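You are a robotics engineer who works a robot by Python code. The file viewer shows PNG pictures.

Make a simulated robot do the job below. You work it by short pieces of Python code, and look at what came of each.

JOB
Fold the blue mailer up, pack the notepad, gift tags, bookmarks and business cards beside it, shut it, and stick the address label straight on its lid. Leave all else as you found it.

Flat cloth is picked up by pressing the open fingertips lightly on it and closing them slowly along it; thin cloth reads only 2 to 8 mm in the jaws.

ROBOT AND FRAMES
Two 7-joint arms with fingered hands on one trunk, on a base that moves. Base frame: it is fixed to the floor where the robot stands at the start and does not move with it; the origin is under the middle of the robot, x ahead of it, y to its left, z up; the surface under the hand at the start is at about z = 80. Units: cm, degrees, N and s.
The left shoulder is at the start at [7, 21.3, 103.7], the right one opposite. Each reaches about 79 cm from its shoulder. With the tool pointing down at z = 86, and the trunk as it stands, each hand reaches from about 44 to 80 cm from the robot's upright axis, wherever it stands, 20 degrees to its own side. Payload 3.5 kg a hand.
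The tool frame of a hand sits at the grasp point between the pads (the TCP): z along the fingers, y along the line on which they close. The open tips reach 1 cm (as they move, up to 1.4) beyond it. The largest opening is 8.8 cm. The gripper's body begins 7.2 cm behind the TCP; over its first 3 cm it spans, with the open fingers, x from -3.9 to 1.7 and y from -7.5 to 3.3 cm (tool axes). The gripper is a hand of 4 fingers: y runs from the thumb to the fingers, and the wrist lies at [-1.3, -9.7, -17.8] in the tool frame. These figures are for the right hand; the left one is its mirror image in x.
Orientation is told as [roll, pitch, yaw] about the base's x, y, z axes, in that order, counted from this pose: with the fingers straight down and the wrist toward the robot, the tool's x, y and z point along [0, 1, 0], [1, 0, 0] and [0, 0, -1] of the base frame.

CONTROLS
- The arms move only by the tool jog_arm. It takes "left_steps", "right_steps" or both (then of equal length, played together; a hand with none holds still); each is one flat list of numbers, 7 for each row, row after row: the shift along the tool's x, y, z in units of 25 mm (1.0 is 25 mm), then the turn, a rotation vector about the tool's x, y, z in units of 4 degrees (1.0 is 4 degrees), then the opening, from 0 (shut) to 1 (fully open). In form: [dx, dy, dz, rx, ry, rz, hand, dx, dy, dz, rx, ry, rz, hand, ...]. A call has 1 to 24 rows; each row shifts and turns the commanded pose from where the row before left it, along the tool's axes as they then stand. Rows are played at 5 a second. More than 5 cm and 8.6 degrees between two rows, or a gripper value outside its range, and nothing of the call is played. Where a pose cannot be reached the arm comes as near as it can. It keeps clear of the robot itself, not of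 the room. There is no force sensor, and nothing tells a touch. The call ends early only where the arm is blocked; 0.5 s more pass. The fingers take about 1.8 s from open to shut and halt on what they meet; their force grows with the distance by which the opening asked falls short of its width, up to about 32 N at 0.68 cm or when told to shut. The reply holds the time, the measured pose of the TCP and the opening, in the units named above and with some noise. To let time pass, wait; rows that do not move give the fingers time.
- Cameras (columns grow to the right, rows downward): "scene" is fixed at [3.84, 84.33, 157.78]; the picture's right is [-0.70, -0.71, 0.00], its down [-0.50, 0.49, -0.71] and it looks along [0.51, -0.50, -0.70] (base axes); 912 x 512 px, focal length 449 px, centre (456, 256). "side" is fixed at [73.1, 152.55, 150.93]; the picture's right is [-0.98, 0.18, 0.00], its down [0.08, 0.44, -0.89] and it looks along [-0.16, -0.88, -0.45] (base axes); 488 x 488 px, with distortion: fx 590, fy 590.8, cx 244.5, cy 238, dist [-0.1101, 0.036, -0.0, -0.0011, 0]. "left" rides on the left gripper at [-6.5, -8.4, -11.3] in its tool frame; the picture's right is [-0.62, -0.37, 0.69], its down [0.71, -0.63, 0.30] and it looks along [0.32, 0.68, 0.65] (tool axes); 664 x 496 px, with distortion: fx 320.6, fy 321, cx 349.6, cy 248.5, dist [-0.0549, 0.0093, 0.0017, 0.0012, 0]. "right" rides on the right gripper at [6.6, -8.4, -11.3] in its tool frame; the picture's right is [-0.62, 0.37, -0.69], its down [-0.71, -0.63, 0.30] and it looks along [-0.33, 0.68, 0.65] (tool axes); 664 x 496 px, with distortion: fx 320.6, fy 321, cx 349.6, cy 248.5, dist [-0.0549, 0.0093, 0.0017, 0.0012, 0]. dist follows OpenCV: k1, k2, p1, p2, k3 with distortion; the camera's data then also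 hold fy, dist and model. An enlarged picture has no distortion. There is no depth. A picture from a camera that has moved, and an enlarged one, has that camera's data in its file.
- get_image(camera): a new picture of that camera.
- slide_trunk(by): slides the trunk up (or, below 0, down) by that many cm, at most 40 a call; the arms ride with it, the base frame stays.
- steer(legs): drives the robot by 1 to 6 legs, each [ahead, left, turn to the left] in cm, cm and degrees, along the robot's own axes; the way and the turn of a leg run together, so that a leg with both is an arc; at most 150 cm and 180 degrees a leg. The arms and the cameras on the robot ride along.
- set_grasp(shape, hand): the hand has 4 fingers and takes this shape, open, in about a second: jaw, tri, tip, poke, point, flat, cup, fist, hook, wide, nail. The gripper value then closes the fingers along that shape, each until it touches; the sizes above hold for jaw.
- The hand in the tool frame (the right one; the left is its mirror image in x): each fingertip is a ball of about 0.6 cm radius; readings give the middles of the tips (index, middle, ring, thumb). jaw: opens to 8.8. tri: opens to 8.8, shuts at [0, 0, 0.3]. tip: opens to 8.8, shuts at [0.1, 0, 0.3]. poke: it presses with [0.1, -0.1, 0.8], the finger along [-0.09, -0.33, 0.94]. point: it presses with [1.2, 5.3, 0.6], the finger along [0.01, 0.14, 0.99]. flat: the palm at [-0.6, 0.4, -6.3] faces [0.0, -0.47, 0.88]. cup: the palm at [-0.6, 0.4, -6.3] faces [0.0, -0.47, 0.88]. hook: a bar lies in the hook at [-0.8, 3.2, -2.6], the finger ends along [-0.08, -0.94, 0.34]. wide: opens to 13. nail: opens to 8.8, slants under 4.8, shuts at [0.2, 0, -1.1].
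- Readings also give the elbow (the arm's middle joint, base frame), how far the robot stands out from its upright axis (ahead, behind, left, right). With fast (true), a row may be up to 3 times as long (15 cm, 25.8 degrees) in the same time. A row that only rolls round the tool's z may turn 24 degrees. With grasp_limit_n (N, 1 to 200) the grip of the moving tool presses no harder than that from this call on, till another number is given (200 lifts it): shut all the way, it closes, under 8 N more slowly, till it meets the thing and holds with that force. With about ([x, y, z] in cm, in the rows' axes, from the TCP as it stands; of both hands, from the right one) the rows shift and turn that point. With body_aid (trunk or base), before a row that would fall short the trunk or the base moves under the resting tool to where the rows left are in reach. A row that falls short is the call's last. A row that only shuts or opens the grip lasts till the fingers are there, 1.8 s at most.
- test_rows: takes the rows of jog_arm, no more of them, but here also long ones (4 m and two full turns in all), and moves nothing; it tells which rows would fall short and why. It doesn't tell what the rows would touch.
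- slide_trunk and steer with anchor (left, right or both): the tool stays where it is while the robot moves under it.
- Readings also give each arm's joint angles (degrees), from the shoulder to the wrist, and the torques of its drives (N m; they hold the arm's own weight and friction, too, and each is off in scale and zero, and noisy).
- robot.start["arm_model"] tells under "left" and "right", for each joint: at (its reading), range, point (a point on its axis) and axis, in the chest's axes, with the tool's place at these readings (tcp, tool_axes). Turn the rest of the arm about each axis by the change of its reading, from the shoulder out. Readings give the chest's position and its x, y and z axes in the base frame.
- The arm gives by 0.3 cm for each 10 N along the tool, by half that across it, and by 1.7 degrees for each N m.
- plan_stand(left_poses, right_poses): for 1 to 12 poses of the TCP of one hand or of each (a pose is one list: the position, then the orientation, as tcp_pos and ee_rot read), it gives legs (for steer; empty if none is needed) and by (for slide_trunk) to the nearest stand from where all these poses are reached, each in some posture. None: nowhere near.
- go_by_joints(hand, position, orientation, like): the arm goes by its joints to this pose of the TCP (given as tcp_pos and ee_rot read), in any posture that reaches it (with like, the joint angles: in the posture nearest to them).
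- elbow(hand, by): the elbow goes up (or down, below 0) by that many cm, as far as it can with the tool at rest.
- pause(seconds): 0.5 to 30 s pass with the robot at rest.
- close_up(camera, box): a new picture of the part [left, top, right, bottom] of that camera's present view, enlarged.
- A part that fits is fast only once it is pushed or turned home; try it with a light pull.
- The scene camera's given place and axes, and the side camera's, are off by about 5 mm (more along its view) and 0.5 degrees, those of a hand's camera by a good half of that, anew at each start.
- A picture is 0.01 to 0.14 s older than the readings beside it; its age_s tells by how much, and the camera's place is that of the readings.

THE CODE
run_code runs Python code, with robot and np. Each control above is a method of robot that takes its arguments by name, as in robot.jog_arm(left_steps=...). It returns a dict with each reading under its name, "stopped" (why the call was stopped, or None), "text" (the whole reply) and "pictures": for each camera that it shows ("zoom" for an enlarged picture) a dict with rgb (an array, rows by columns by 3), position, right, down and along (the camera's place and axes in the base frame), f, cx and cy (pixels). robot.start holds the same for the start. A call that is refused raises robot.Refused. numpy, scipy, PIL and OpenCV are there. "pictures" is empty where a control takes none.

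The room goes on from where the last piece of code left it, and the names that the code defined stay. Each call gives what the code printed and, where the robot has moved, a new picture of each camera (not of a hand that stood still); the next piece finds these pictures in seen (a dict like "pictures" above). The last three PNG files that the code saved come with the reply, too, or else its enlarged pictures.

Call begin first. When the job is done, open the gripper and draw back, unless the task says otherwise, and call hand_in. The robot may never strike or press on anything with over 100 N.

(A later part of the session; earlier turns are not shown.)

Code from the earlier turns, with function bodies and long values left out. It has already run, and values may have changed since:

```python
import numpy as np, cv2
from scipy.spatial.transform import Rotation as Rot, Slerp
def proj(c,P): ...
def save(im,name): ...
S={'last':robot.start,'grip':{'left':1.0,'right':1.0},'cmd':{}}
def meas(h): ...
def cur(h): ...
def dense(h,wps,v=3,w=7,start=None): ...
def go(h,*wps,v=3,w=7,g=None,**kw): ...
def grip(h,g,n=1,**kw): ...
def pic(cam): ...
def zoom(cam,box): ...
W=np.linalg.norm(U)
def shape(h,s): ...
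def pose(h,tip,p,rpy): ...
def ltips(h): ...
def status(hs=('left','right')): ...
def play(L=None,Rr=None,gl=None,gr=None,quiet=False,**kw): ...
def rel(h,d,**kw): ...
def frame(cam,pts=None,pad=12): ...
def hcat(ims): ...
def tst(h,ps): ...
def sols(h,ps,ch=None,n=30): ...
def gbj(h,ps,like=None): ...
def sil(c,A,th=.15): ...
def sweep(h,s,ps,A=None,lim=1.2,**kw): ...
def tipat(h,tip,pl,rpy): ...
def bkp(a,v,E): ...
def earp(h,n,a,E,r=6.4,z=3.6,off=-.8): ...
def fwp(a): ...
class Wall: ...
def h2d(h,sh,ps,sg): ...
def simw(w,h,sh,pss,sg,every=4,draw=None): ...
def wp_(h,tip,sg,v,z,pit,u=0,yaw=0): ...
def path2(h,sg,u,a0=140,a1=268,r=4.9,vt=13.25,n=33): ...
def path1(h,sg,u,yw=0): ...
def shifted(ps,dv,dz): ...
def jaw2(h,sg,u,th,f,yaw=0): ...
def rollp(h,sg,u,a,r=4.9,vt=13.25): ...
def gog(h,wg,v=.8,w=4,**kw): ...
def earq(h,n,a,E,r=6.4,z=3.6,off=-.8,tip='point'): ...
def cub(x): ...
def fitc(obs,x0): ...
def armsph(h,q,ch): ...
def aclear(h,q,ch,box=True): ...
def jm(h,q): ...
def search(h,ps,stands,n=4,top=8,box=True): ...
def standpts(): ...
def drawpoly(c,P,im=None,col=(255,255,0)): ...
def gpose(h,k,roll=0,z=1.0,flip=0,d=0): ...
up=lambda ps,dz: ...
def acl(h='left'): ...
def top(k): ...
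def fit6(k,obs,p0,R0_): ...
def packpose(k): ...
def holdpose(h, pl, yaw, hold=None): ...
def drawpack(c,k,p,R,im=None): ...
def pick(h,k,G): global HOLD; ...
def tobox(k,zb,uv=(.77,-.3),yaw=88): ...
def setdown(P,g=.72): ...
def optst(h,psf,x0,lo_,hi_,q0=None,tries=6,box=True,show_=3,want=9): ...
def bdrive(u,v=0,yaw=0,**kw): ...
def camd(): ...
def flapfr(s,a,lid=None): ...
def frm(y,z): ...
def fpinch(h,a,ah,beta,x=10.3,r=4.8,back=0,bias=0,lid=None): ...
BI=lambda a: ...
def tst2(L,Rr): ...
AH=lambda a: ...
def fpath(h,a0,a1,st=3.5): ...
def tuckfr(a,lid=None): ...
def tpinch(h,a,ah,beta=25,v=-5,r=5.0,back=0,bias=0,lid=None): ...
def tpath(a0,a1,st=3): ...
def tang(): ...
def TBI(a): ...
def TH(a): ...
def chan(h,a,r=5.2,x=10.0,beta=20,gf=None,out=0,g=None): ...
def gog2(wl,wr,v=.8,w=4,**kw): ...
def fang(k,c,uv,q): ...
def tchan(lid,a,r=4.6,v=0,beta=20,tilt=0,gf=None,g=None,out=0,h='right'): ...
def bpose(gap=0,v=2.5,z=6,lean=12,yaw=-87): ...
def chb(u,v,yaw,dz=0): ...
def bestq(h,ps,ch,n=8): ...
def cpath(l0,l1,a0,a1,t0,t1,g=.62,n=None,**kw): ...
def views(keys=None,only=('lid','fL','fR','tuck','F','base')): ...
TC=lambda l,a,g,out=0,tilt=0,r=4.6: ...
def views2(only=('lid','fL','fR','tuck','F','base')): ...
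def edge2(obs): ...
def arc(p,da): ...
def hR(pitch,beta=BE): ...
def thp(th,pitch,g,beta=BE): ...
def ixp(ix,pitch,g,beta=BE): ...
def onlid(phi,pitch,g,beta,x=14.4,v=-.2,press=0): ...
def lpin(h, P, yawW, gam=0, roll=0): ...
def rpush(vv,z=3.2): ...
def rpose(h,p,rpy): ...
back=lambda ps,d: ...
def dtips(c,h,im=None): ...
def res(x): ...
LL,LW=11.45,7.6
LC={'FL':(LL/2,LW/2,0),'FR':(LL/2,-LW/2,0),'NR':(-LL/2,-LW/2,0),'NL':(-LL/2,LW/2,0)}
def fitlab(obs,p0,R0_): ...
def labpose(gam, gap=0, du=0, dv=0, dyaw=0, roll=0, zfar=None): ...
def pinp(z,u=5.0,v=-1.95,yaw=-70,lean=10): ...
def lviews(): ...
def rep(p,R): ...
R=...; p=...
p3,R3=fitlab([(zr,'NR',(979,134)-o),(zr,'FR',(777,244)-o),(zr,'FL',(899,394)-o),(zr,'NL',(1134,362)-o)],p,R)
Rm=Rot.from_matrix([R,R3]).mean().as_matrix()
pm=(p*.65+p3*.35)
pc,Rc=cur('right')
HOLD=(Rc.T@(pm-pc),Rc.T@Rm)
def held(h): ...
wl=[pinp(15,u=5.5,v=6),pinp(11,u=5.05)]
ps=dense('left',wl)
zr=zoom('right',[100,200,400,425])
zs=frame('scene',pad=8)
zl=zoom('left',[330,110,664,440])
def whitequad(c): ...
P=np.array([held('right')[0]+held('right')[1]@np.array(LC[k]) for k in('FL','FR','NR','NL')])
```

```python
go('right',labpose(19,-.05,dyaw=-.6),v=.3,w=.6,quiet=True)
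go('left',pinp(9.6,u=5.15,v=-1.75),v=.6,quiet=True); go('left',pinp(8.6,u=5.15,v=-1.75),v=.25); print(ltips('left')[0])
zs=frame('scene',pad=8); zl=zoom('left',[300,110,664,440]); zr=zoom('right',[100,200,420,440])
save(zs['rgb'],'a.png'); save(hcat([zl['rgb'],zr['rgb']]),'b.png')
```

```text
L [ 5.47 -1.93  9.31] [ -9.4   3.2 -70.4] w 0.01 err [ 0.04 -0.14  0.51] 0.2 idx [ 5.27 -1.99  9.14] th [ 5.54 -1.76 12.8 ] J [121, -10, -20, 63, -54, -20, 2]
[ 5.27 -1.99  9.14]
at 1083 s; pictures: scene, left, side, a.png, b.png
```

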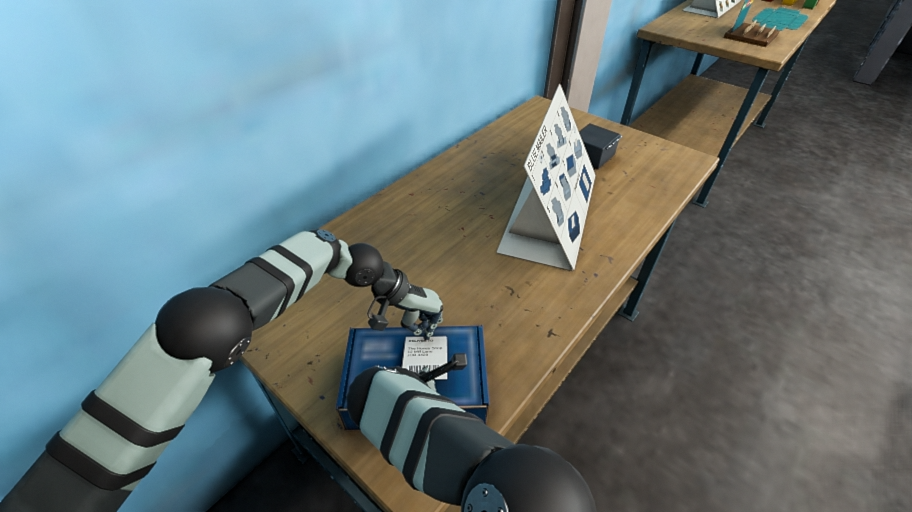

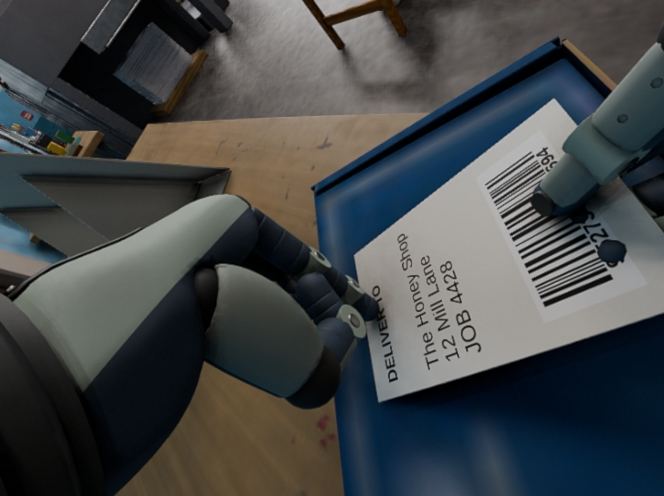

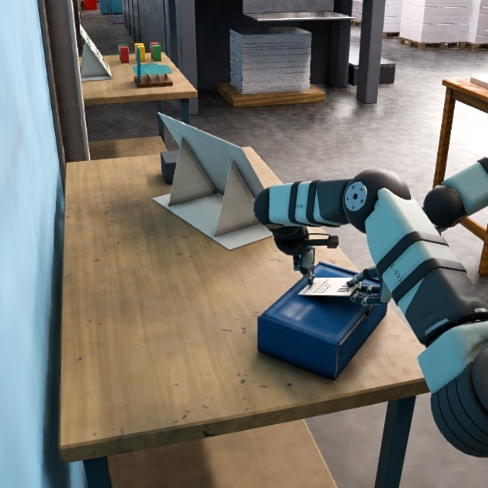

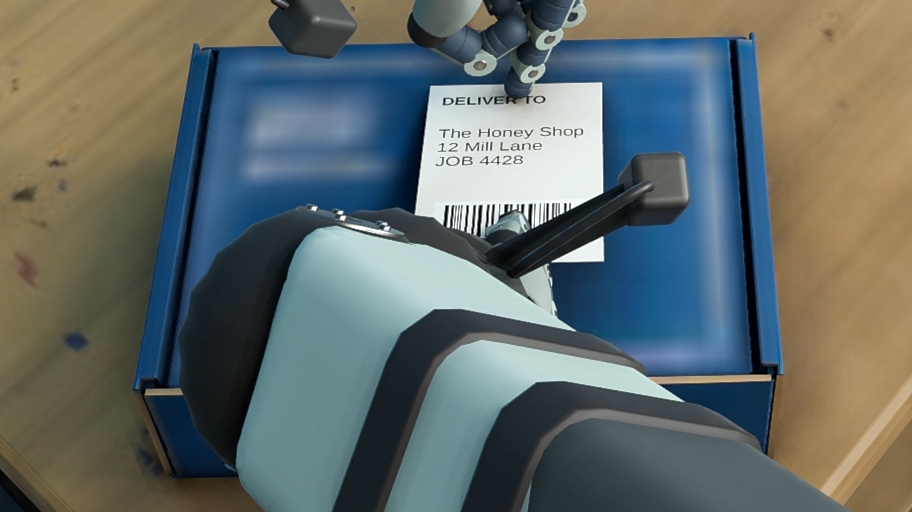

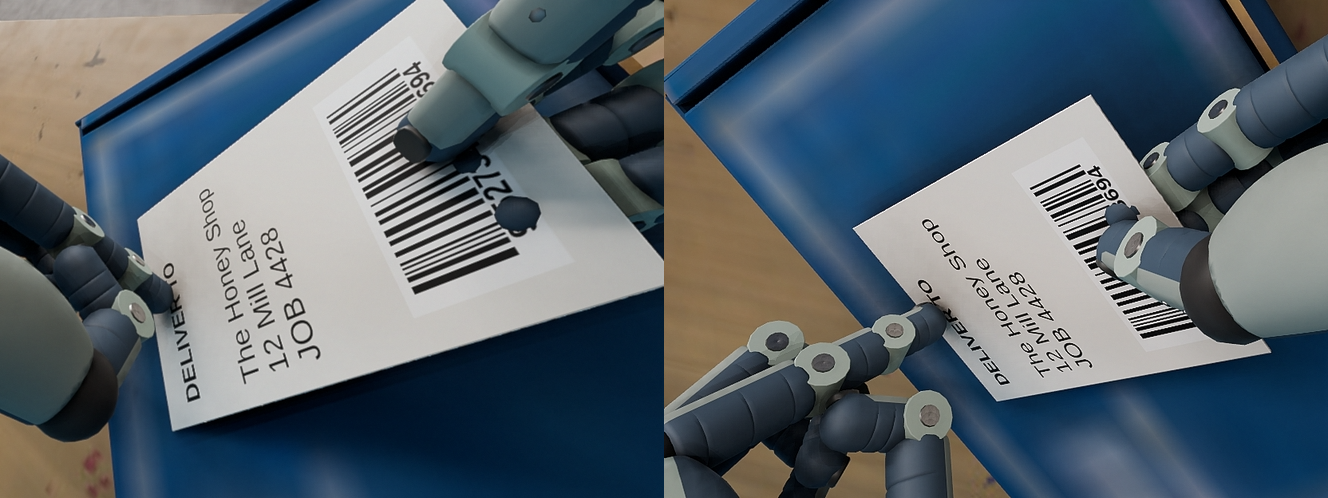

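```python
p0,R0h=cur('right'); Rl=held('right')[1]
ps=[];gs=[]
for g in (.06,.12,.18,.24):
    ps+= [(p0-R0h[:,1]*4.3*g,R0h)]*2; gs+=[g]*2
play(Rr=ps,gr=gs); print(ltips('right'))
z0=frame('scene',pad=8); l0=pic('left')
p1=cur('right')[0]; d=-Rl[:,0]
go('right',(p1+d*1.2,R0h),(p1+d*2.4,R0h),v=.25,quiet=True); go('right',(p1+d*6+[0,0,.5],R0h),v=.8,quiet=True)
status(['left'])
zs=frame('scene',pad=8); zl=zoom('left',[300,110,664,440]); zr=pic('right')
save(np.vstack([z0['rgb'],zs['rgb']]),'a.png'); save(hcat([l0['rgb'],zl['rgb']]),'b.png')
```

```text
R [-3.48 -2.   12.16] [  21.4   63.4 -156.3] w 2.21 err [-0.07  0.08 -0.02] 0.3 idx [-3.96 -2.81 10.44] th [-2.58 -1.66 13.55] J [130, 1, 56, 101, 47, -4, 156]
[[-3.96 -2.81 10.44]
 [-3.93 -1.32 10.35]
 [-4.22 -0.01 10.14]
 [-2.58 -1.66 13.55]]
L [ 5.27 -1.85  9.05] [ -9.5   3.4 -70.4] w 0.01 err [-0.16 -0.06  0.25] 0.2 idx [ 5.03 -1.81  8.98] th [ 5.34 -1.68 12.54] J [120, -10, -20, 63, -54, -20, 2]
at 1089 s; pictures: scene, right, left, side, a.png, b.png
```

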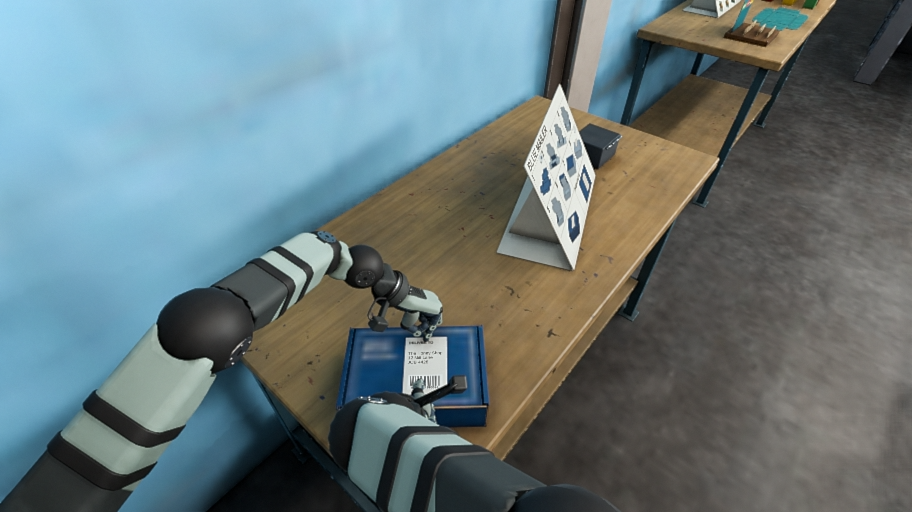

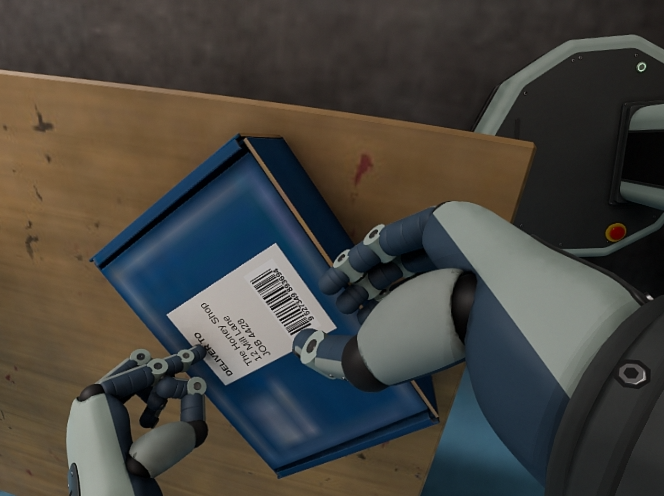

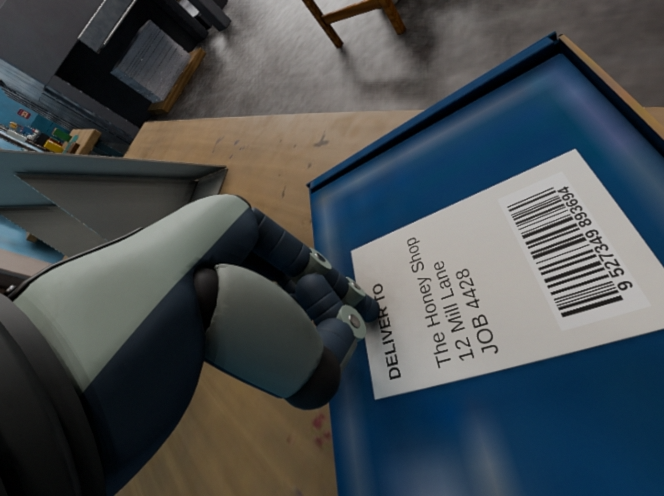

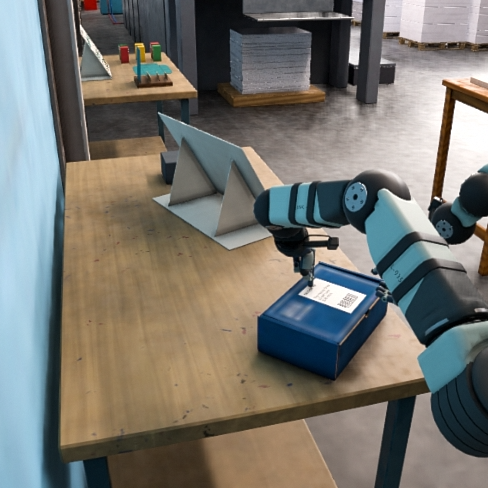

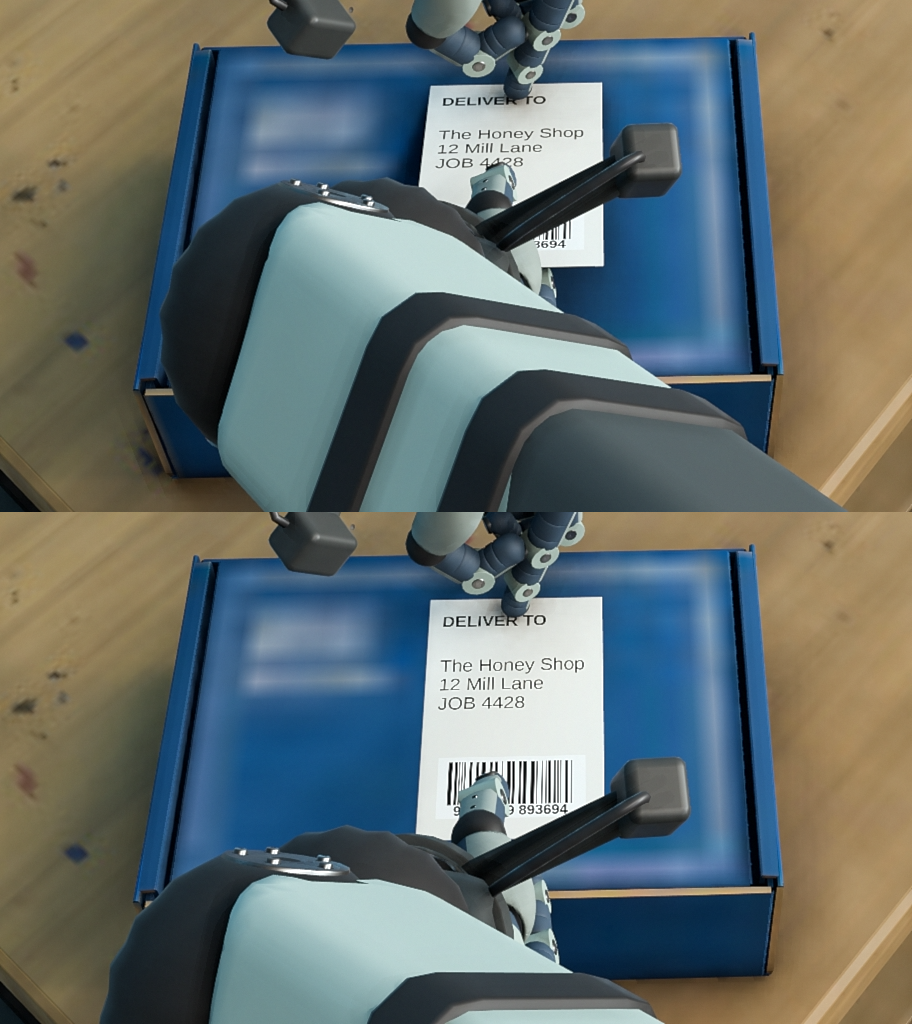

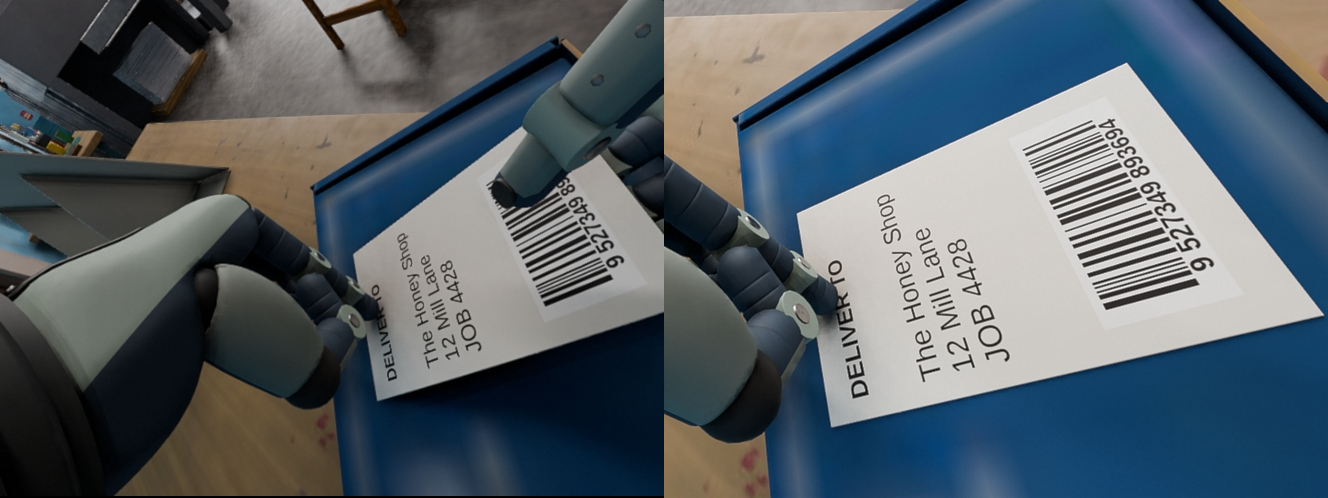

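```python
p,R=cur('right'); T=(p+BR_()@[-3,-20,8],R); tst('right',dense('right',[T]))
go('right',(p+BR_()@[-1,-2,4],R),T,v=2,g=.6,grasp_limit_n=200,quiet=True)
def press(u,v,d=.9,hold=4):
    zc=8.8+.025*u
    go('left',pinp(zc+1.3,u=u,v=v),v=1.5,quiet=True); go('left',pinp(zc-d,u=u,v=v),v=.45,quiet=True); grip('left',S['grip']['left'],n=hold,quiet=True)
    print((u,v),ltips('left')[0],'err',((meas('left')[0]-cur('left')[0])@BR_()).round(2),S['last']['left_joint torques'])
    go('left',pinp(zc+1.3,u=u,v=v),v=.8,quiet=True)
go('left',pinp(8.1,u=5.15,v=-1.75),v=.25); go('left',pinp(10.2,u=5.15,v=-1.75),v=.6,quiet=True); print(S['last']['left_joint torques'])
press(0,-1.8,hold=7)
zs=frame('scene',pad=8); save(zs['rgb'],'a.png')
```

```text
right every row is in reach
L [ 5.26 -2.07  9.01] [ -9.3   3.2 -70.5] w 0.01 err [-0.17 -0.28  0.71] 0.3 idx [ 5.06 -2.23  8.85] th [ 5.32 -1.89 12.5 ] J [120, -10, -20, 63, -53, -20, 2]
[15.82, 1.36, -1.42, -5.64, -0.13, 0.41, 0.06]
(0, -1.8) [-0.02 -2.1   8.64] err [-0.11 -0.3   0.61] [10.63, 1.71, -1.8, -2.46, 0.42, -0.17, -0.09]
at 1100 s; pictures: scene, right, left, side, a.png
```

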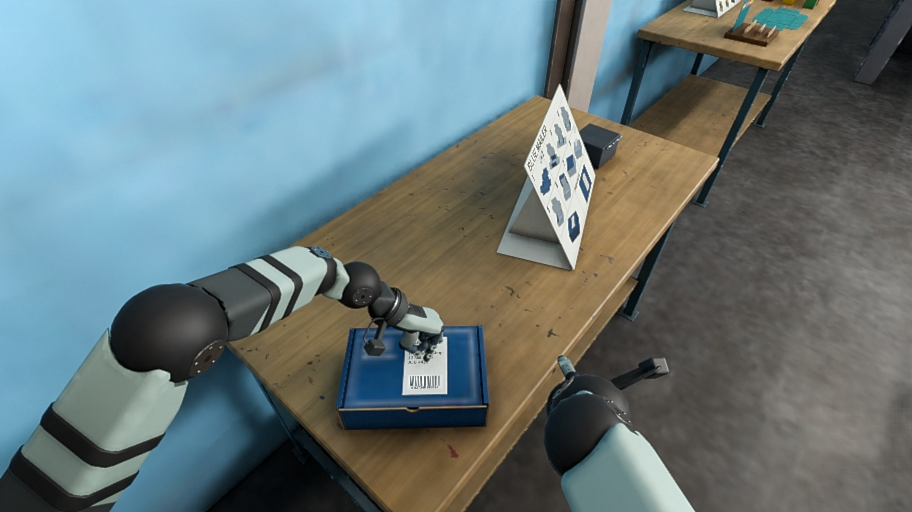

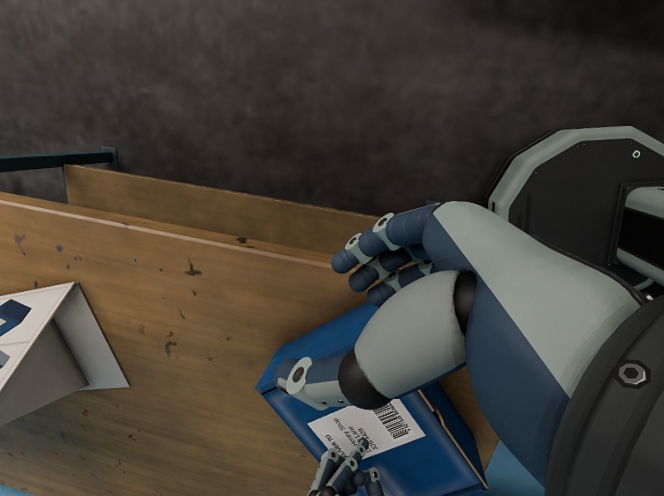

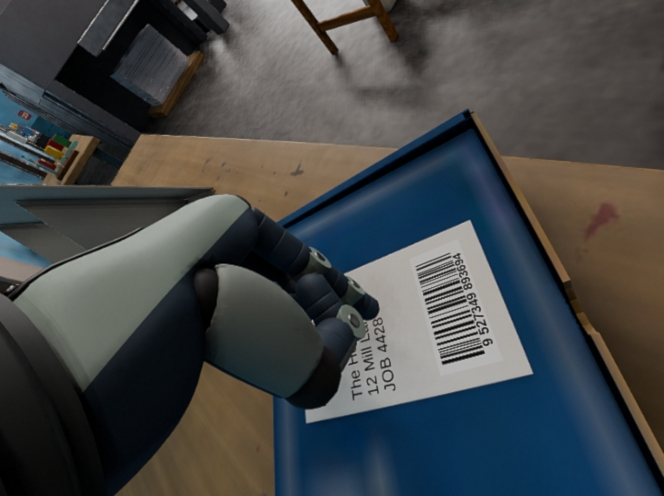

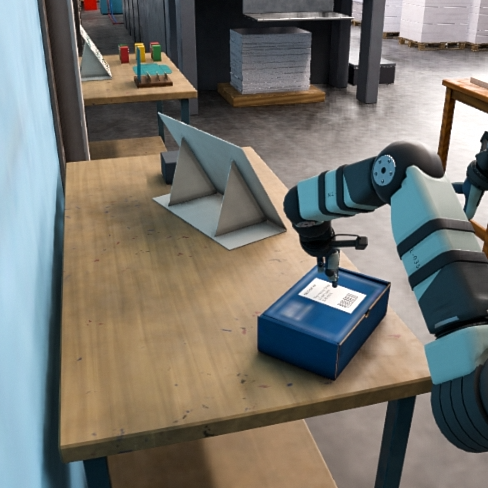

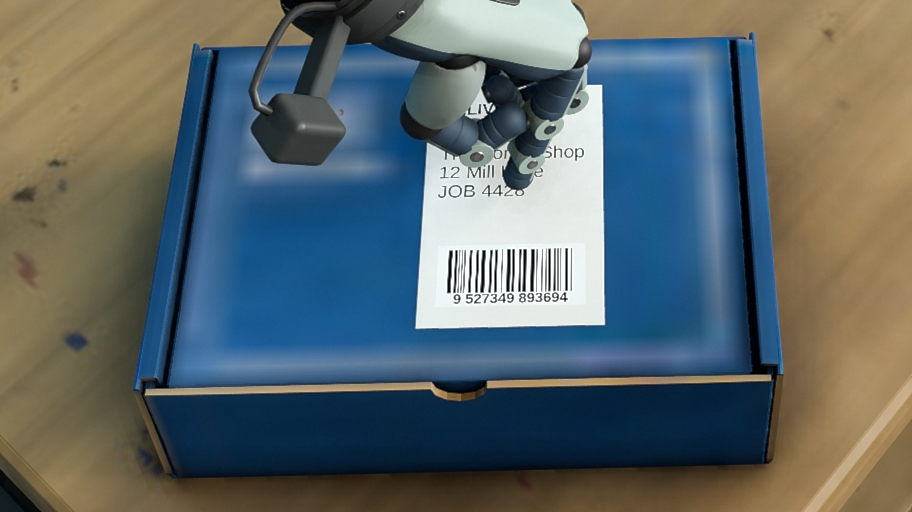

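```python
for u,v in [(-4.3,-1.8),(-4.5,.8),(0,.8),(4.4,.8),(4.4,-4.3),(0,-4.3),(-4.5,-4.3),(-2,-1.8),(2,-1.8),(0,-1.8)]:
    press(u,v,d=1.3 if (u,v)!=(0,-1.8) else 1.7,hold=5 if (u,v)!=(0,-1.8) else 10)
go('left',pinp(15,u=2,v=6),v=1.5,quiet=True)
zs=frame('scene',pad=8); save(zs['rgb'],'a.png')
```

```text
(-4.3, -1.8) [-4.35 -2.14  8.62] err [-0.08 -0.54  1.03] [5.87, 1.1, -1.96, -0.44, 1.17, -0.9, -0.17]
(-4.5, 0.8) [-4.71  0.66  8.54] err [-0.19 -0.27  1.05] [5.7, 0.31, -1.44, -0.21, 1.06, -0.72, -0.23]
(0, 0.8) [-0.02  0.29  8.63] err [ 0.01 -0.55  1.06] [6.32, 0.08, -1.46, 0.15, 0.87, -0.78, -0.21]
(4.4, 0.8) [4.19 0.58 8.65] err [-0.14 -0.42  0.96] [7.17, 0.17, -1.85, -1.02, 1.03, -0.47, -0.19]
(4.4, -4.3) [ 4.46 -4.78  8.54] err [ 0.02 -0.55  0.88] [8.37, 0.36, -1.43, -0.45, 0.6, -0.97, -0.17]
(0, -4.3) [-0.26 -4.8   8.59] err [-0.19 -0.66  0.98] [6.25, 1.06, -2.71, -0.07, 1.06, -1.41, -0.26]
(-4.5, -4.3) [-4.64 -4.8   8.41] err [-0.12 -0.63  0.99] [5.7, 0.92, -1.5, 0.28, 0.92, -1.17, -0.17]
(-2, -1.8) [-2.16 -2.33  8.64] err [-0.19 -0.63  1.06] [5.96, 0.63, -2.25, 0.52, 1.24, -1.25, -0.23]
(2, -1.8) [ 1.69 -2.2   8.66] err [-0.2  -0.55  1.03] [6.85, 0.72, -1.51, -1.38, 1.17, -0.24, -0.21]
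(0, -1.8) [-0.25 -2.26  8.44] err [-0.23 -0.67  1.34] [2.98, -0.48, -1.75, 1.52, 1.49, -1.18, -0.25]
at 1158 s; pictures: scene, left, side, a.png
```

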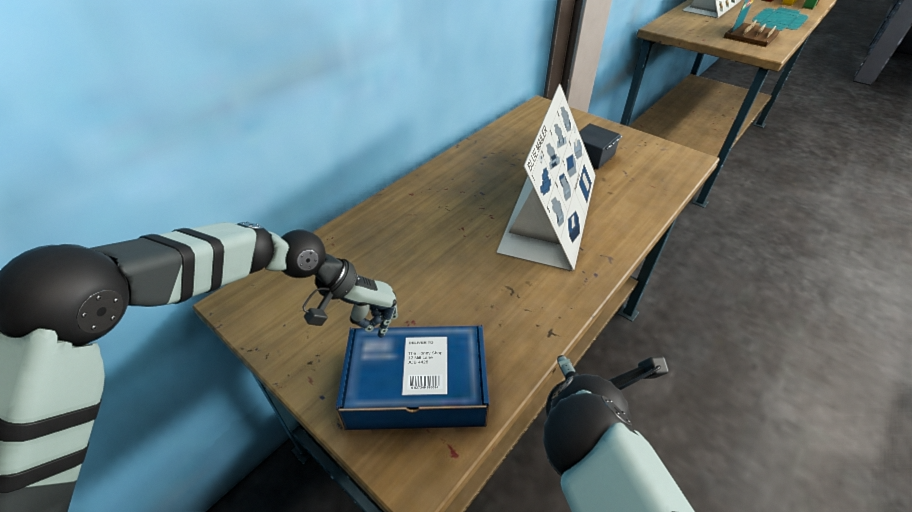

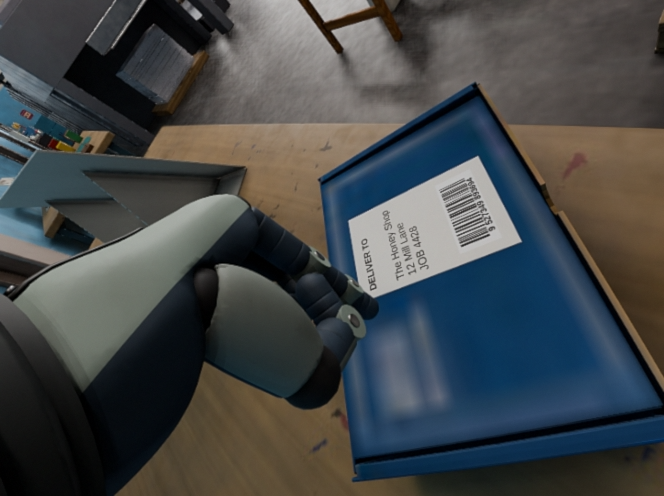

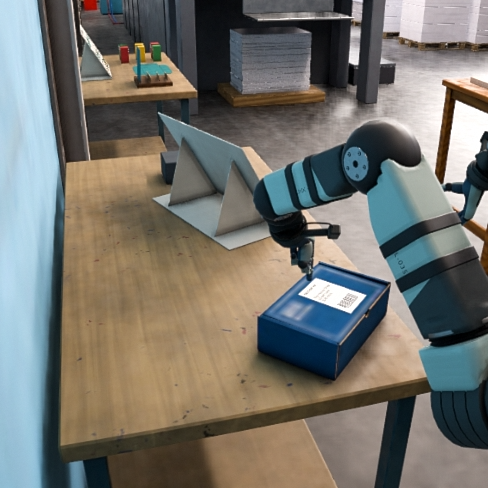

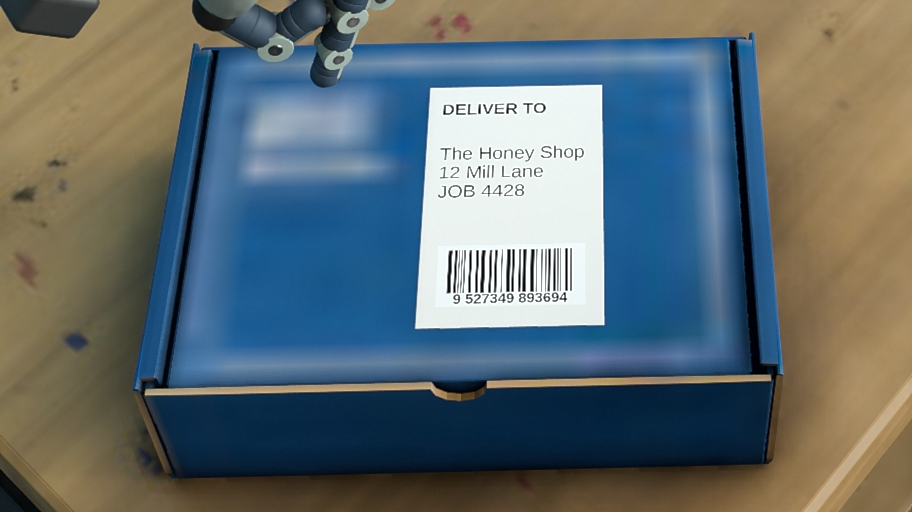

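```python
r=robot.pause(seconds=1)
print(r['text'])
```

```text
time_s: 1159.5
left_tcp_pos: [45.29, 61.34, 95.1]
left_ee_rot: [-9.6, 3.5, -113.8]
left_grip_width: 0.01
left_shape: poke
left_fingertips: [[-0.24, -0.03, 0.3], [0.87, -0.25, -3.85], [2.1, -0.58, -4.6], [-0.45, -0.34, -3.45]]
left_joint angles: [142.1, 1.8, -7.1, 90.1, -37.7, -27.4, -19.5]
left_joint torques: [13.87, 0.08, 0.18, -5.3, -0.39, 0.32, 0.02]
left_elbow: [45.97, 91.17, 128.42]
right_tcp_pos: [15.91, 50.93, 102.74]
right_ee_rot: [21.3, 63.5, 160.2]
right_grip_width: 5.05
right_shape: jaw
right_fingertips: [[0.45, 3.23, 0.28], [-0.99, 3.25, 0.24], [-2.29, 3.16, 0.15], [0.04, -3.25, 0.21]]
right_joint angles: [147.9, 35.4, 45.1, 107.5, 50.2, -17.7, 125.7]
right_joint torques: [10.82, -3.35, 4.75, -3.28, -0.5, 0.48, 0.07]
right_elbow: [-12.16, 77.6, 127.16]
trunk travel left (down, up): [-63.1, 20.9]
robot x, y, heading: [15.75, 109.81, -71.9]
stands out: [61.1, 26.5, 30.2, 44.4]
chest position: [16.19, 109.76, 106.86]
chest axes: [[0.3087, -0.9512, -0.0033], [0.9512, 0.3087, 0.0004], [0.0007, -0.0032, 1.0]]
at 1159 s; pictures: scene, side
```

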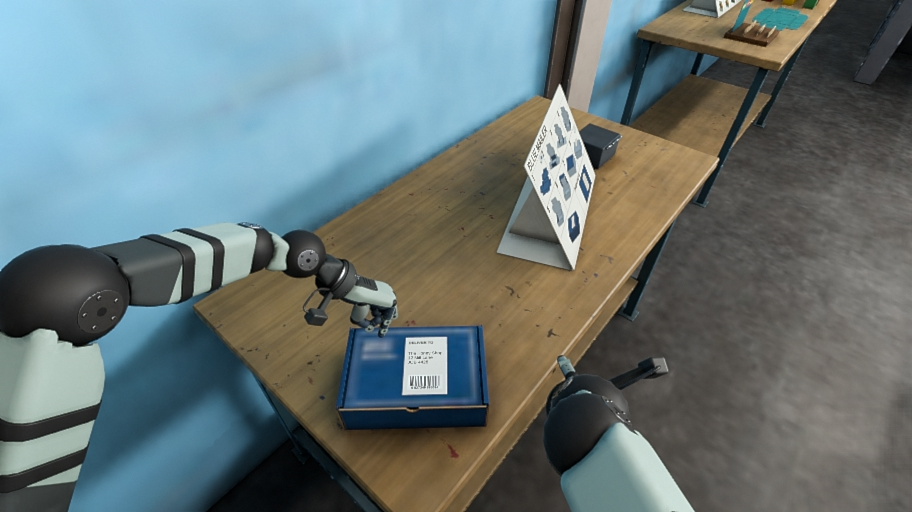

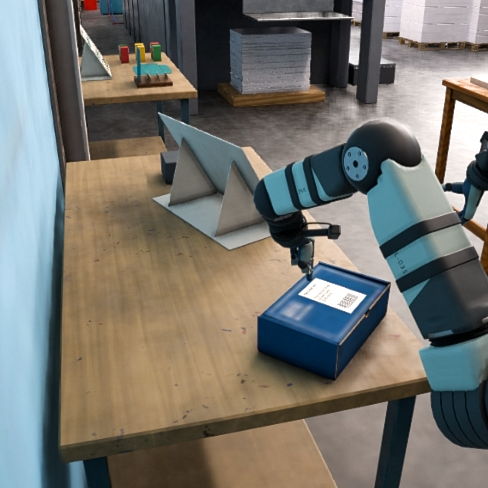

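```python
print(tst('left',[pose('left','tcp',[-2,24,24],[-25,-8,-45])]))
rel('left',[0,0,6])
go('left',pose('left','tcp',[-2,24,24],[-25,-8,-45]))
shape('left','jaw')
grip('right',1)
r=robot.pause(seconds=10)
print(r['text'])
z=frame('scene',pad=8)
z=frame('side',pad=8)
```

```text
left every row is in reach
None
L [ 2.07  5.71 21.19] [ -9.6   3.5 -70.4] w 0.01 err [-0.2  -0.25 -0.01] 0.2 idx [ 1.79  5.66 20.94] th [ 2.16  5.88 24.68] J [147, 3, -6, 86, -39, -36, -15]
L [-2.23 23.69 23.96] [-25.   -8.1 -45.2] w 0.01 err [-0.23 -0.31 -0.04] 0.2 idx [-2.48 23.45 23.79] th [-2.05 25.   27.2 ] J [170, 12, -40, 119, -55, -25, -18]
R [-12.29 -21.97  22.61] [  21.3   63.3 -156.3] w 8.61 err [-0.21  0.06 -0.02] 0.3 idx [-14.12 -23.48  18.22] th [-10.14 -21.01  26.99] J [148, 35, 45, 107, 50, -18, 126]
time_s: 1175.0
left_tcp_pos: [54.69, 77.23, 103.92]
left_ee_rot: [-25.0, -8.1, -88.7]
left_grip_width: 8.18
left_shape: jaw
left_fingertips: [[-0.54, 4.78, 0.3], [0.87, 5.05, 0.22], [2.3, 5.08, 0.02], [0.03, -5.05, 0.08]]
left_joint angles: [170.1, 12.2, -40.3, 119.3, -54.6, -24.7, -18.2]
left_joint torques: [7.42, -4.56, 0.47, -4.47, -0.81, 0.37, 0.04]
left_elbow: [48.24, 105.66, 134.62]
right_tcp_pos: [16.08, 51.08, 102.61]
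right_ee_rot: [21.3, 63.3, 160.3]
right_grip_width: 8.61
right_shape: jaw
right_fingertips: [[0.63, 4.95, 0.17], [-0.89, 4.98, 0.33], [-2.33, 5.06, -0.02], [-0.06, -4.97, 0.12]]
right_joint angles: [147.8, 35.3, 45.1, 107.3, 50.2, -17.8, 125.6]
right_joint torques: [10.77, -3.49, 4.76, -3.26, -0.51, 0.48, 0.07]
right_elbow: [-12.13, 77.84, 126.9]
trunk travel left (down, up): [-63.1, 20.9]
robot x, y, heading: [15.75, 109.81, -71.9]
stands out: [58.6, 26.5, 46.6, 44.2]
chest position: [16.11, 109.75, 106.64]
chest axes: [[0.3087, -0.9512, -0.0025], [0.9512, 0.3087, -0.0002], [0.001, -0.0023, 1.0]]
at 1176 s; pictures: scene, right, left, side, 1256_zoom.png, 1258_zoom.png
```

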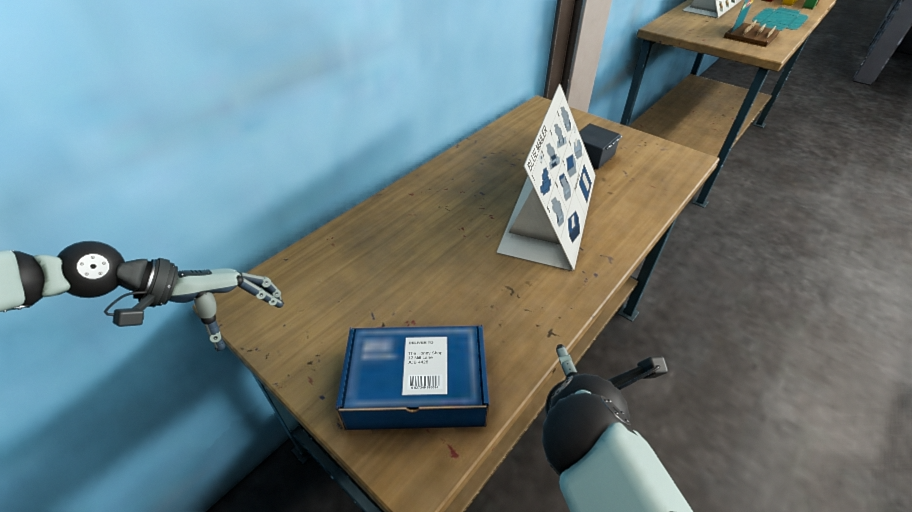

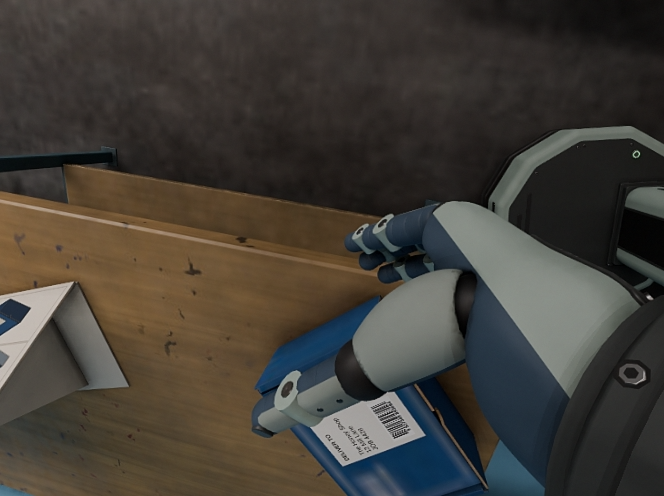

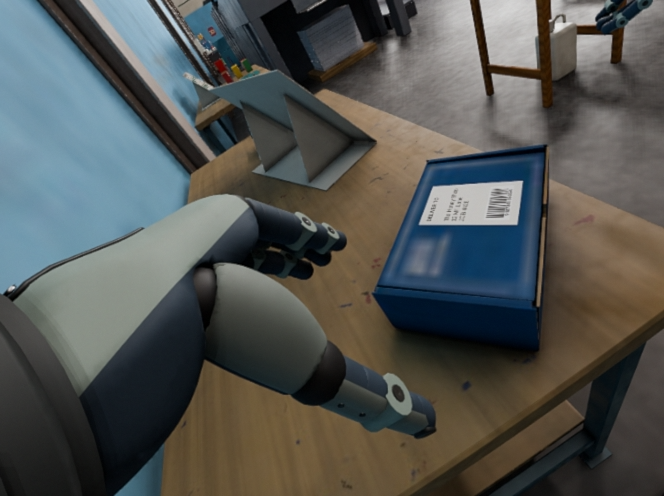

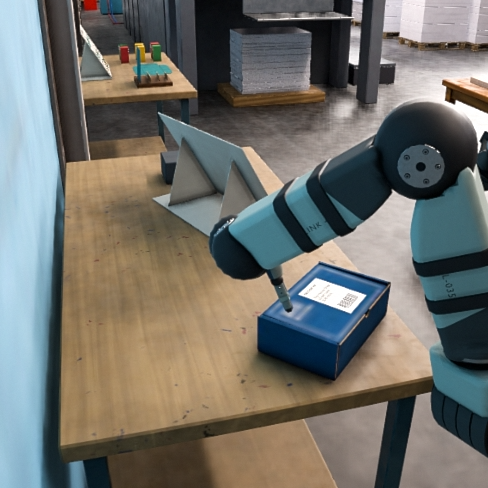

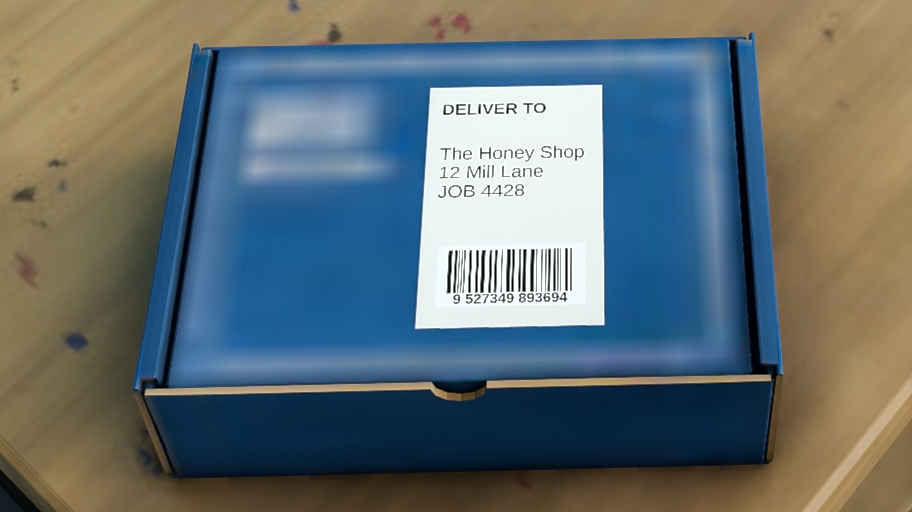

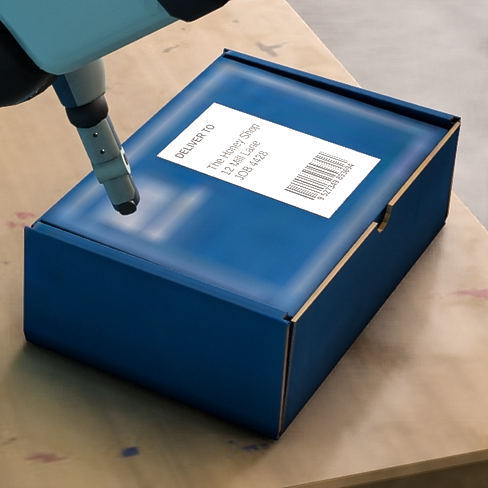

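```python
shape('left','poke')
grip('left',0)
go('left',pinp(20,0,-1.95))
go('left',pinp(11,0,-1.95))
go('left',pinp(8.9,0,-1.95),v=0.7)
print(S['last']['left_joint torques'])
z0=frame('scene',pad=8)
go('left',pinp(8.5,0,-1.95),v=0.3)
print(S['last']['left_joint torques'])
z1=frame('scene',pad=8)
```

```text
L [-2.19 23.56 23.92] [-25.   -8.1 -45.3] w 0.0 err [-0.19 -0.44 -0.08] 0.3 idx [-2.28 23.27 23.78] th [-1.95 24.79 27.26] J [170, 12, -40, 119, -55, -25, -18]
L [ 0.03 -2.45 20.18] [ -9.2   3.4 -70.1] w 0.0 err [-0.25 -0.46 -0.02] 0.3 idx [-0.23 -2.42 20.04] th [ 0.1  -2.36 23.74] J [141, -9, -8, 76, -47, -30, 1]
L [ 0.11 -2.52 11.24] [ -9.2   3.4 -70.2] w 0.0 err [-0.17 -0.53  0.04] 0.2 idx [-0.15 -2.48 11.1 ] th [ 0.17 -2.43 14.8 ] J [133, -13, -11, 81, -45, -18, -5]
L [ 0.11 -2.5   9.04] [ -9.2   3.4 -70.1] w 0.0 err [-0.17 -0.51 -0.06] 0.3 idx [-0.15 -2.47  8.9 ] th [ 0.17 -2.42 12.6 ] J [131, -13, -11, 82, -44, -16, -6]
[15.15, 2.96, -2.04, -5.02, -0.34, 0.32, 0.0]
L [ 0.12 -2.48  8.89] [ -9.1   3.3 -70.1] w 0.0 err [-0.16 -0.49  0.19] 0.4 idx [-0.15 -2.45  8.75] th [ 0.17 -2.39 12.45] J [130, -13, -11, 82, -44, -15, -7]
[12.99, 2.32, -1.75, -3.89, -0.02, -0.01, -0.09]
at 1186 s; pictures: scene, left, side, 1266_zoom.png, 1269_zoom.png
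```

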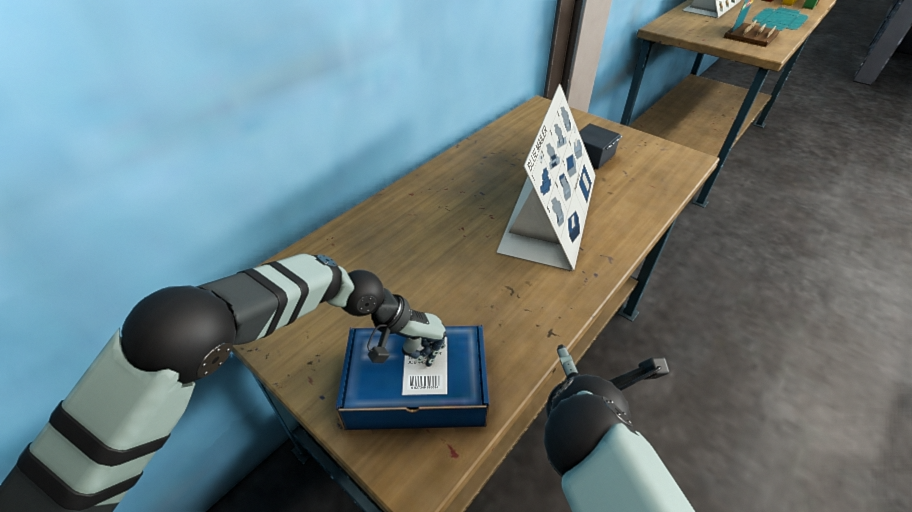

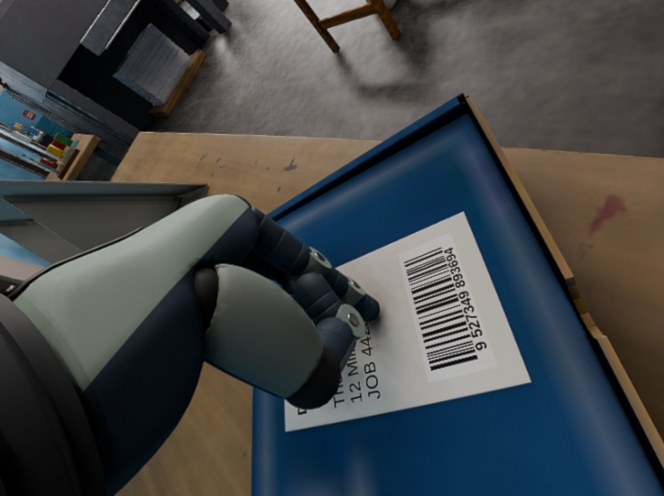

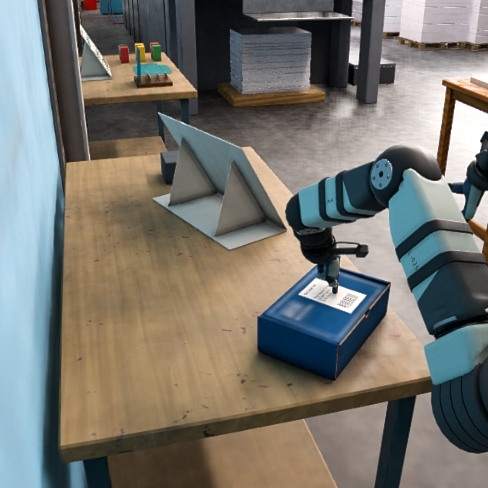

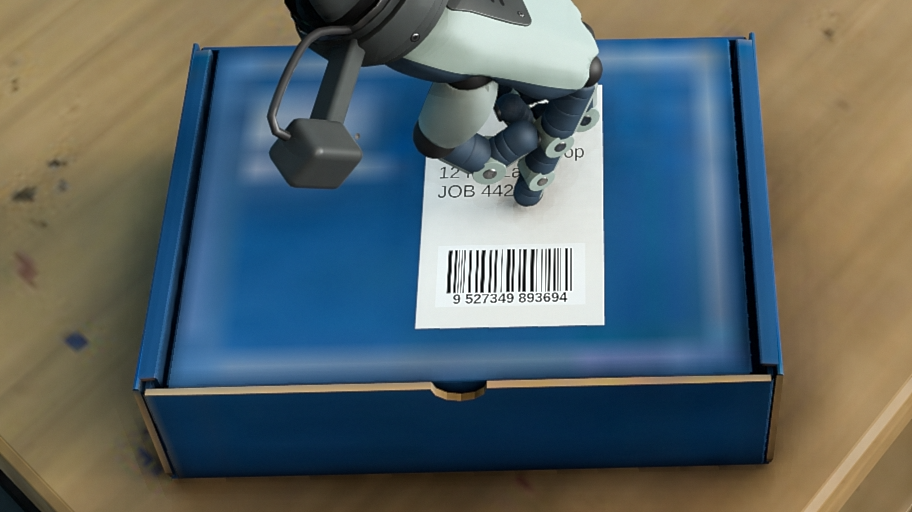

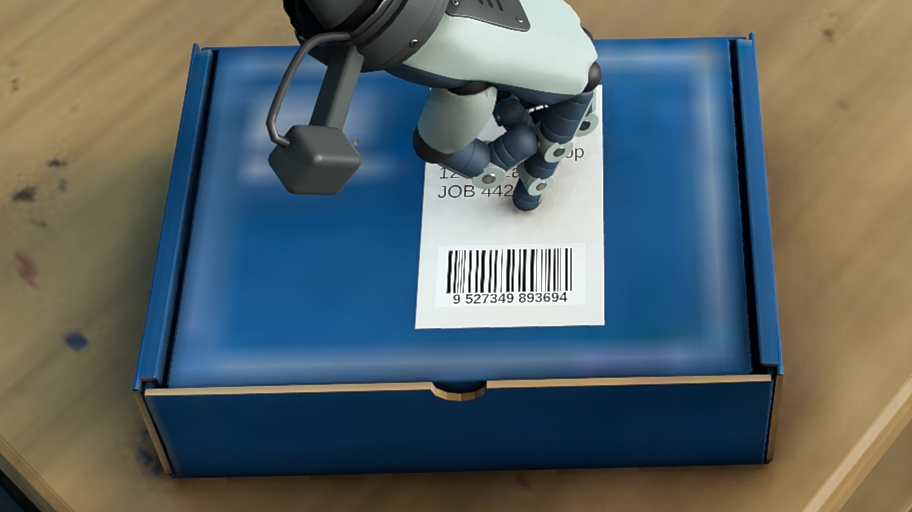

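```python
go('left',pinp(8.5,0,-1.35),v=0.2)
print(S['last']['left_joint torques'])
z2=frame('scene',pad=8)
go('left',pinp(12,0,-1.35),v=1)
go('left',pinp(20,0,4))
z3=frame('scene',pad=8)
```

```text
L [ 0.04 -1.95  8.9 ] [ -9.1   3.  -70.2] w 0.0 err [-0.24 -0.56  0.2 ] 0.5 idx [-0.19 -2.24  8.65] th [ 0.09 -1.84 12.46] J [131, -13, -11, 83, -44, -15, -8]
[12.09, 2.59, -2.44, -3.14, 0.38, -0.38, -0.08]
L [ 0.06 -1.81 12.15] [ -9.3   3.2 -70.1] w 0.0 err [-0.22 -0.42 -0.05] 0.3 idx [-0.14 -1.98 11.95] th [ 0.12 -1.71 15.71] J [135, -12, -11, 83, -45, -19, -6]
L [-0.08  3.55 20.26] [ -9.3   3.1 -70.1] w 0.0 err [-0.36 -0.41  0.06] 0.4 idx [-0.28  3.37 20.06] th [-0.02  3.66 23.82] J [147, -7, -14, 88, -51, -28, -6]
at 1189 s; pictures: scene, left, side, 1273_zoom.png, 1277_zoom.png
```

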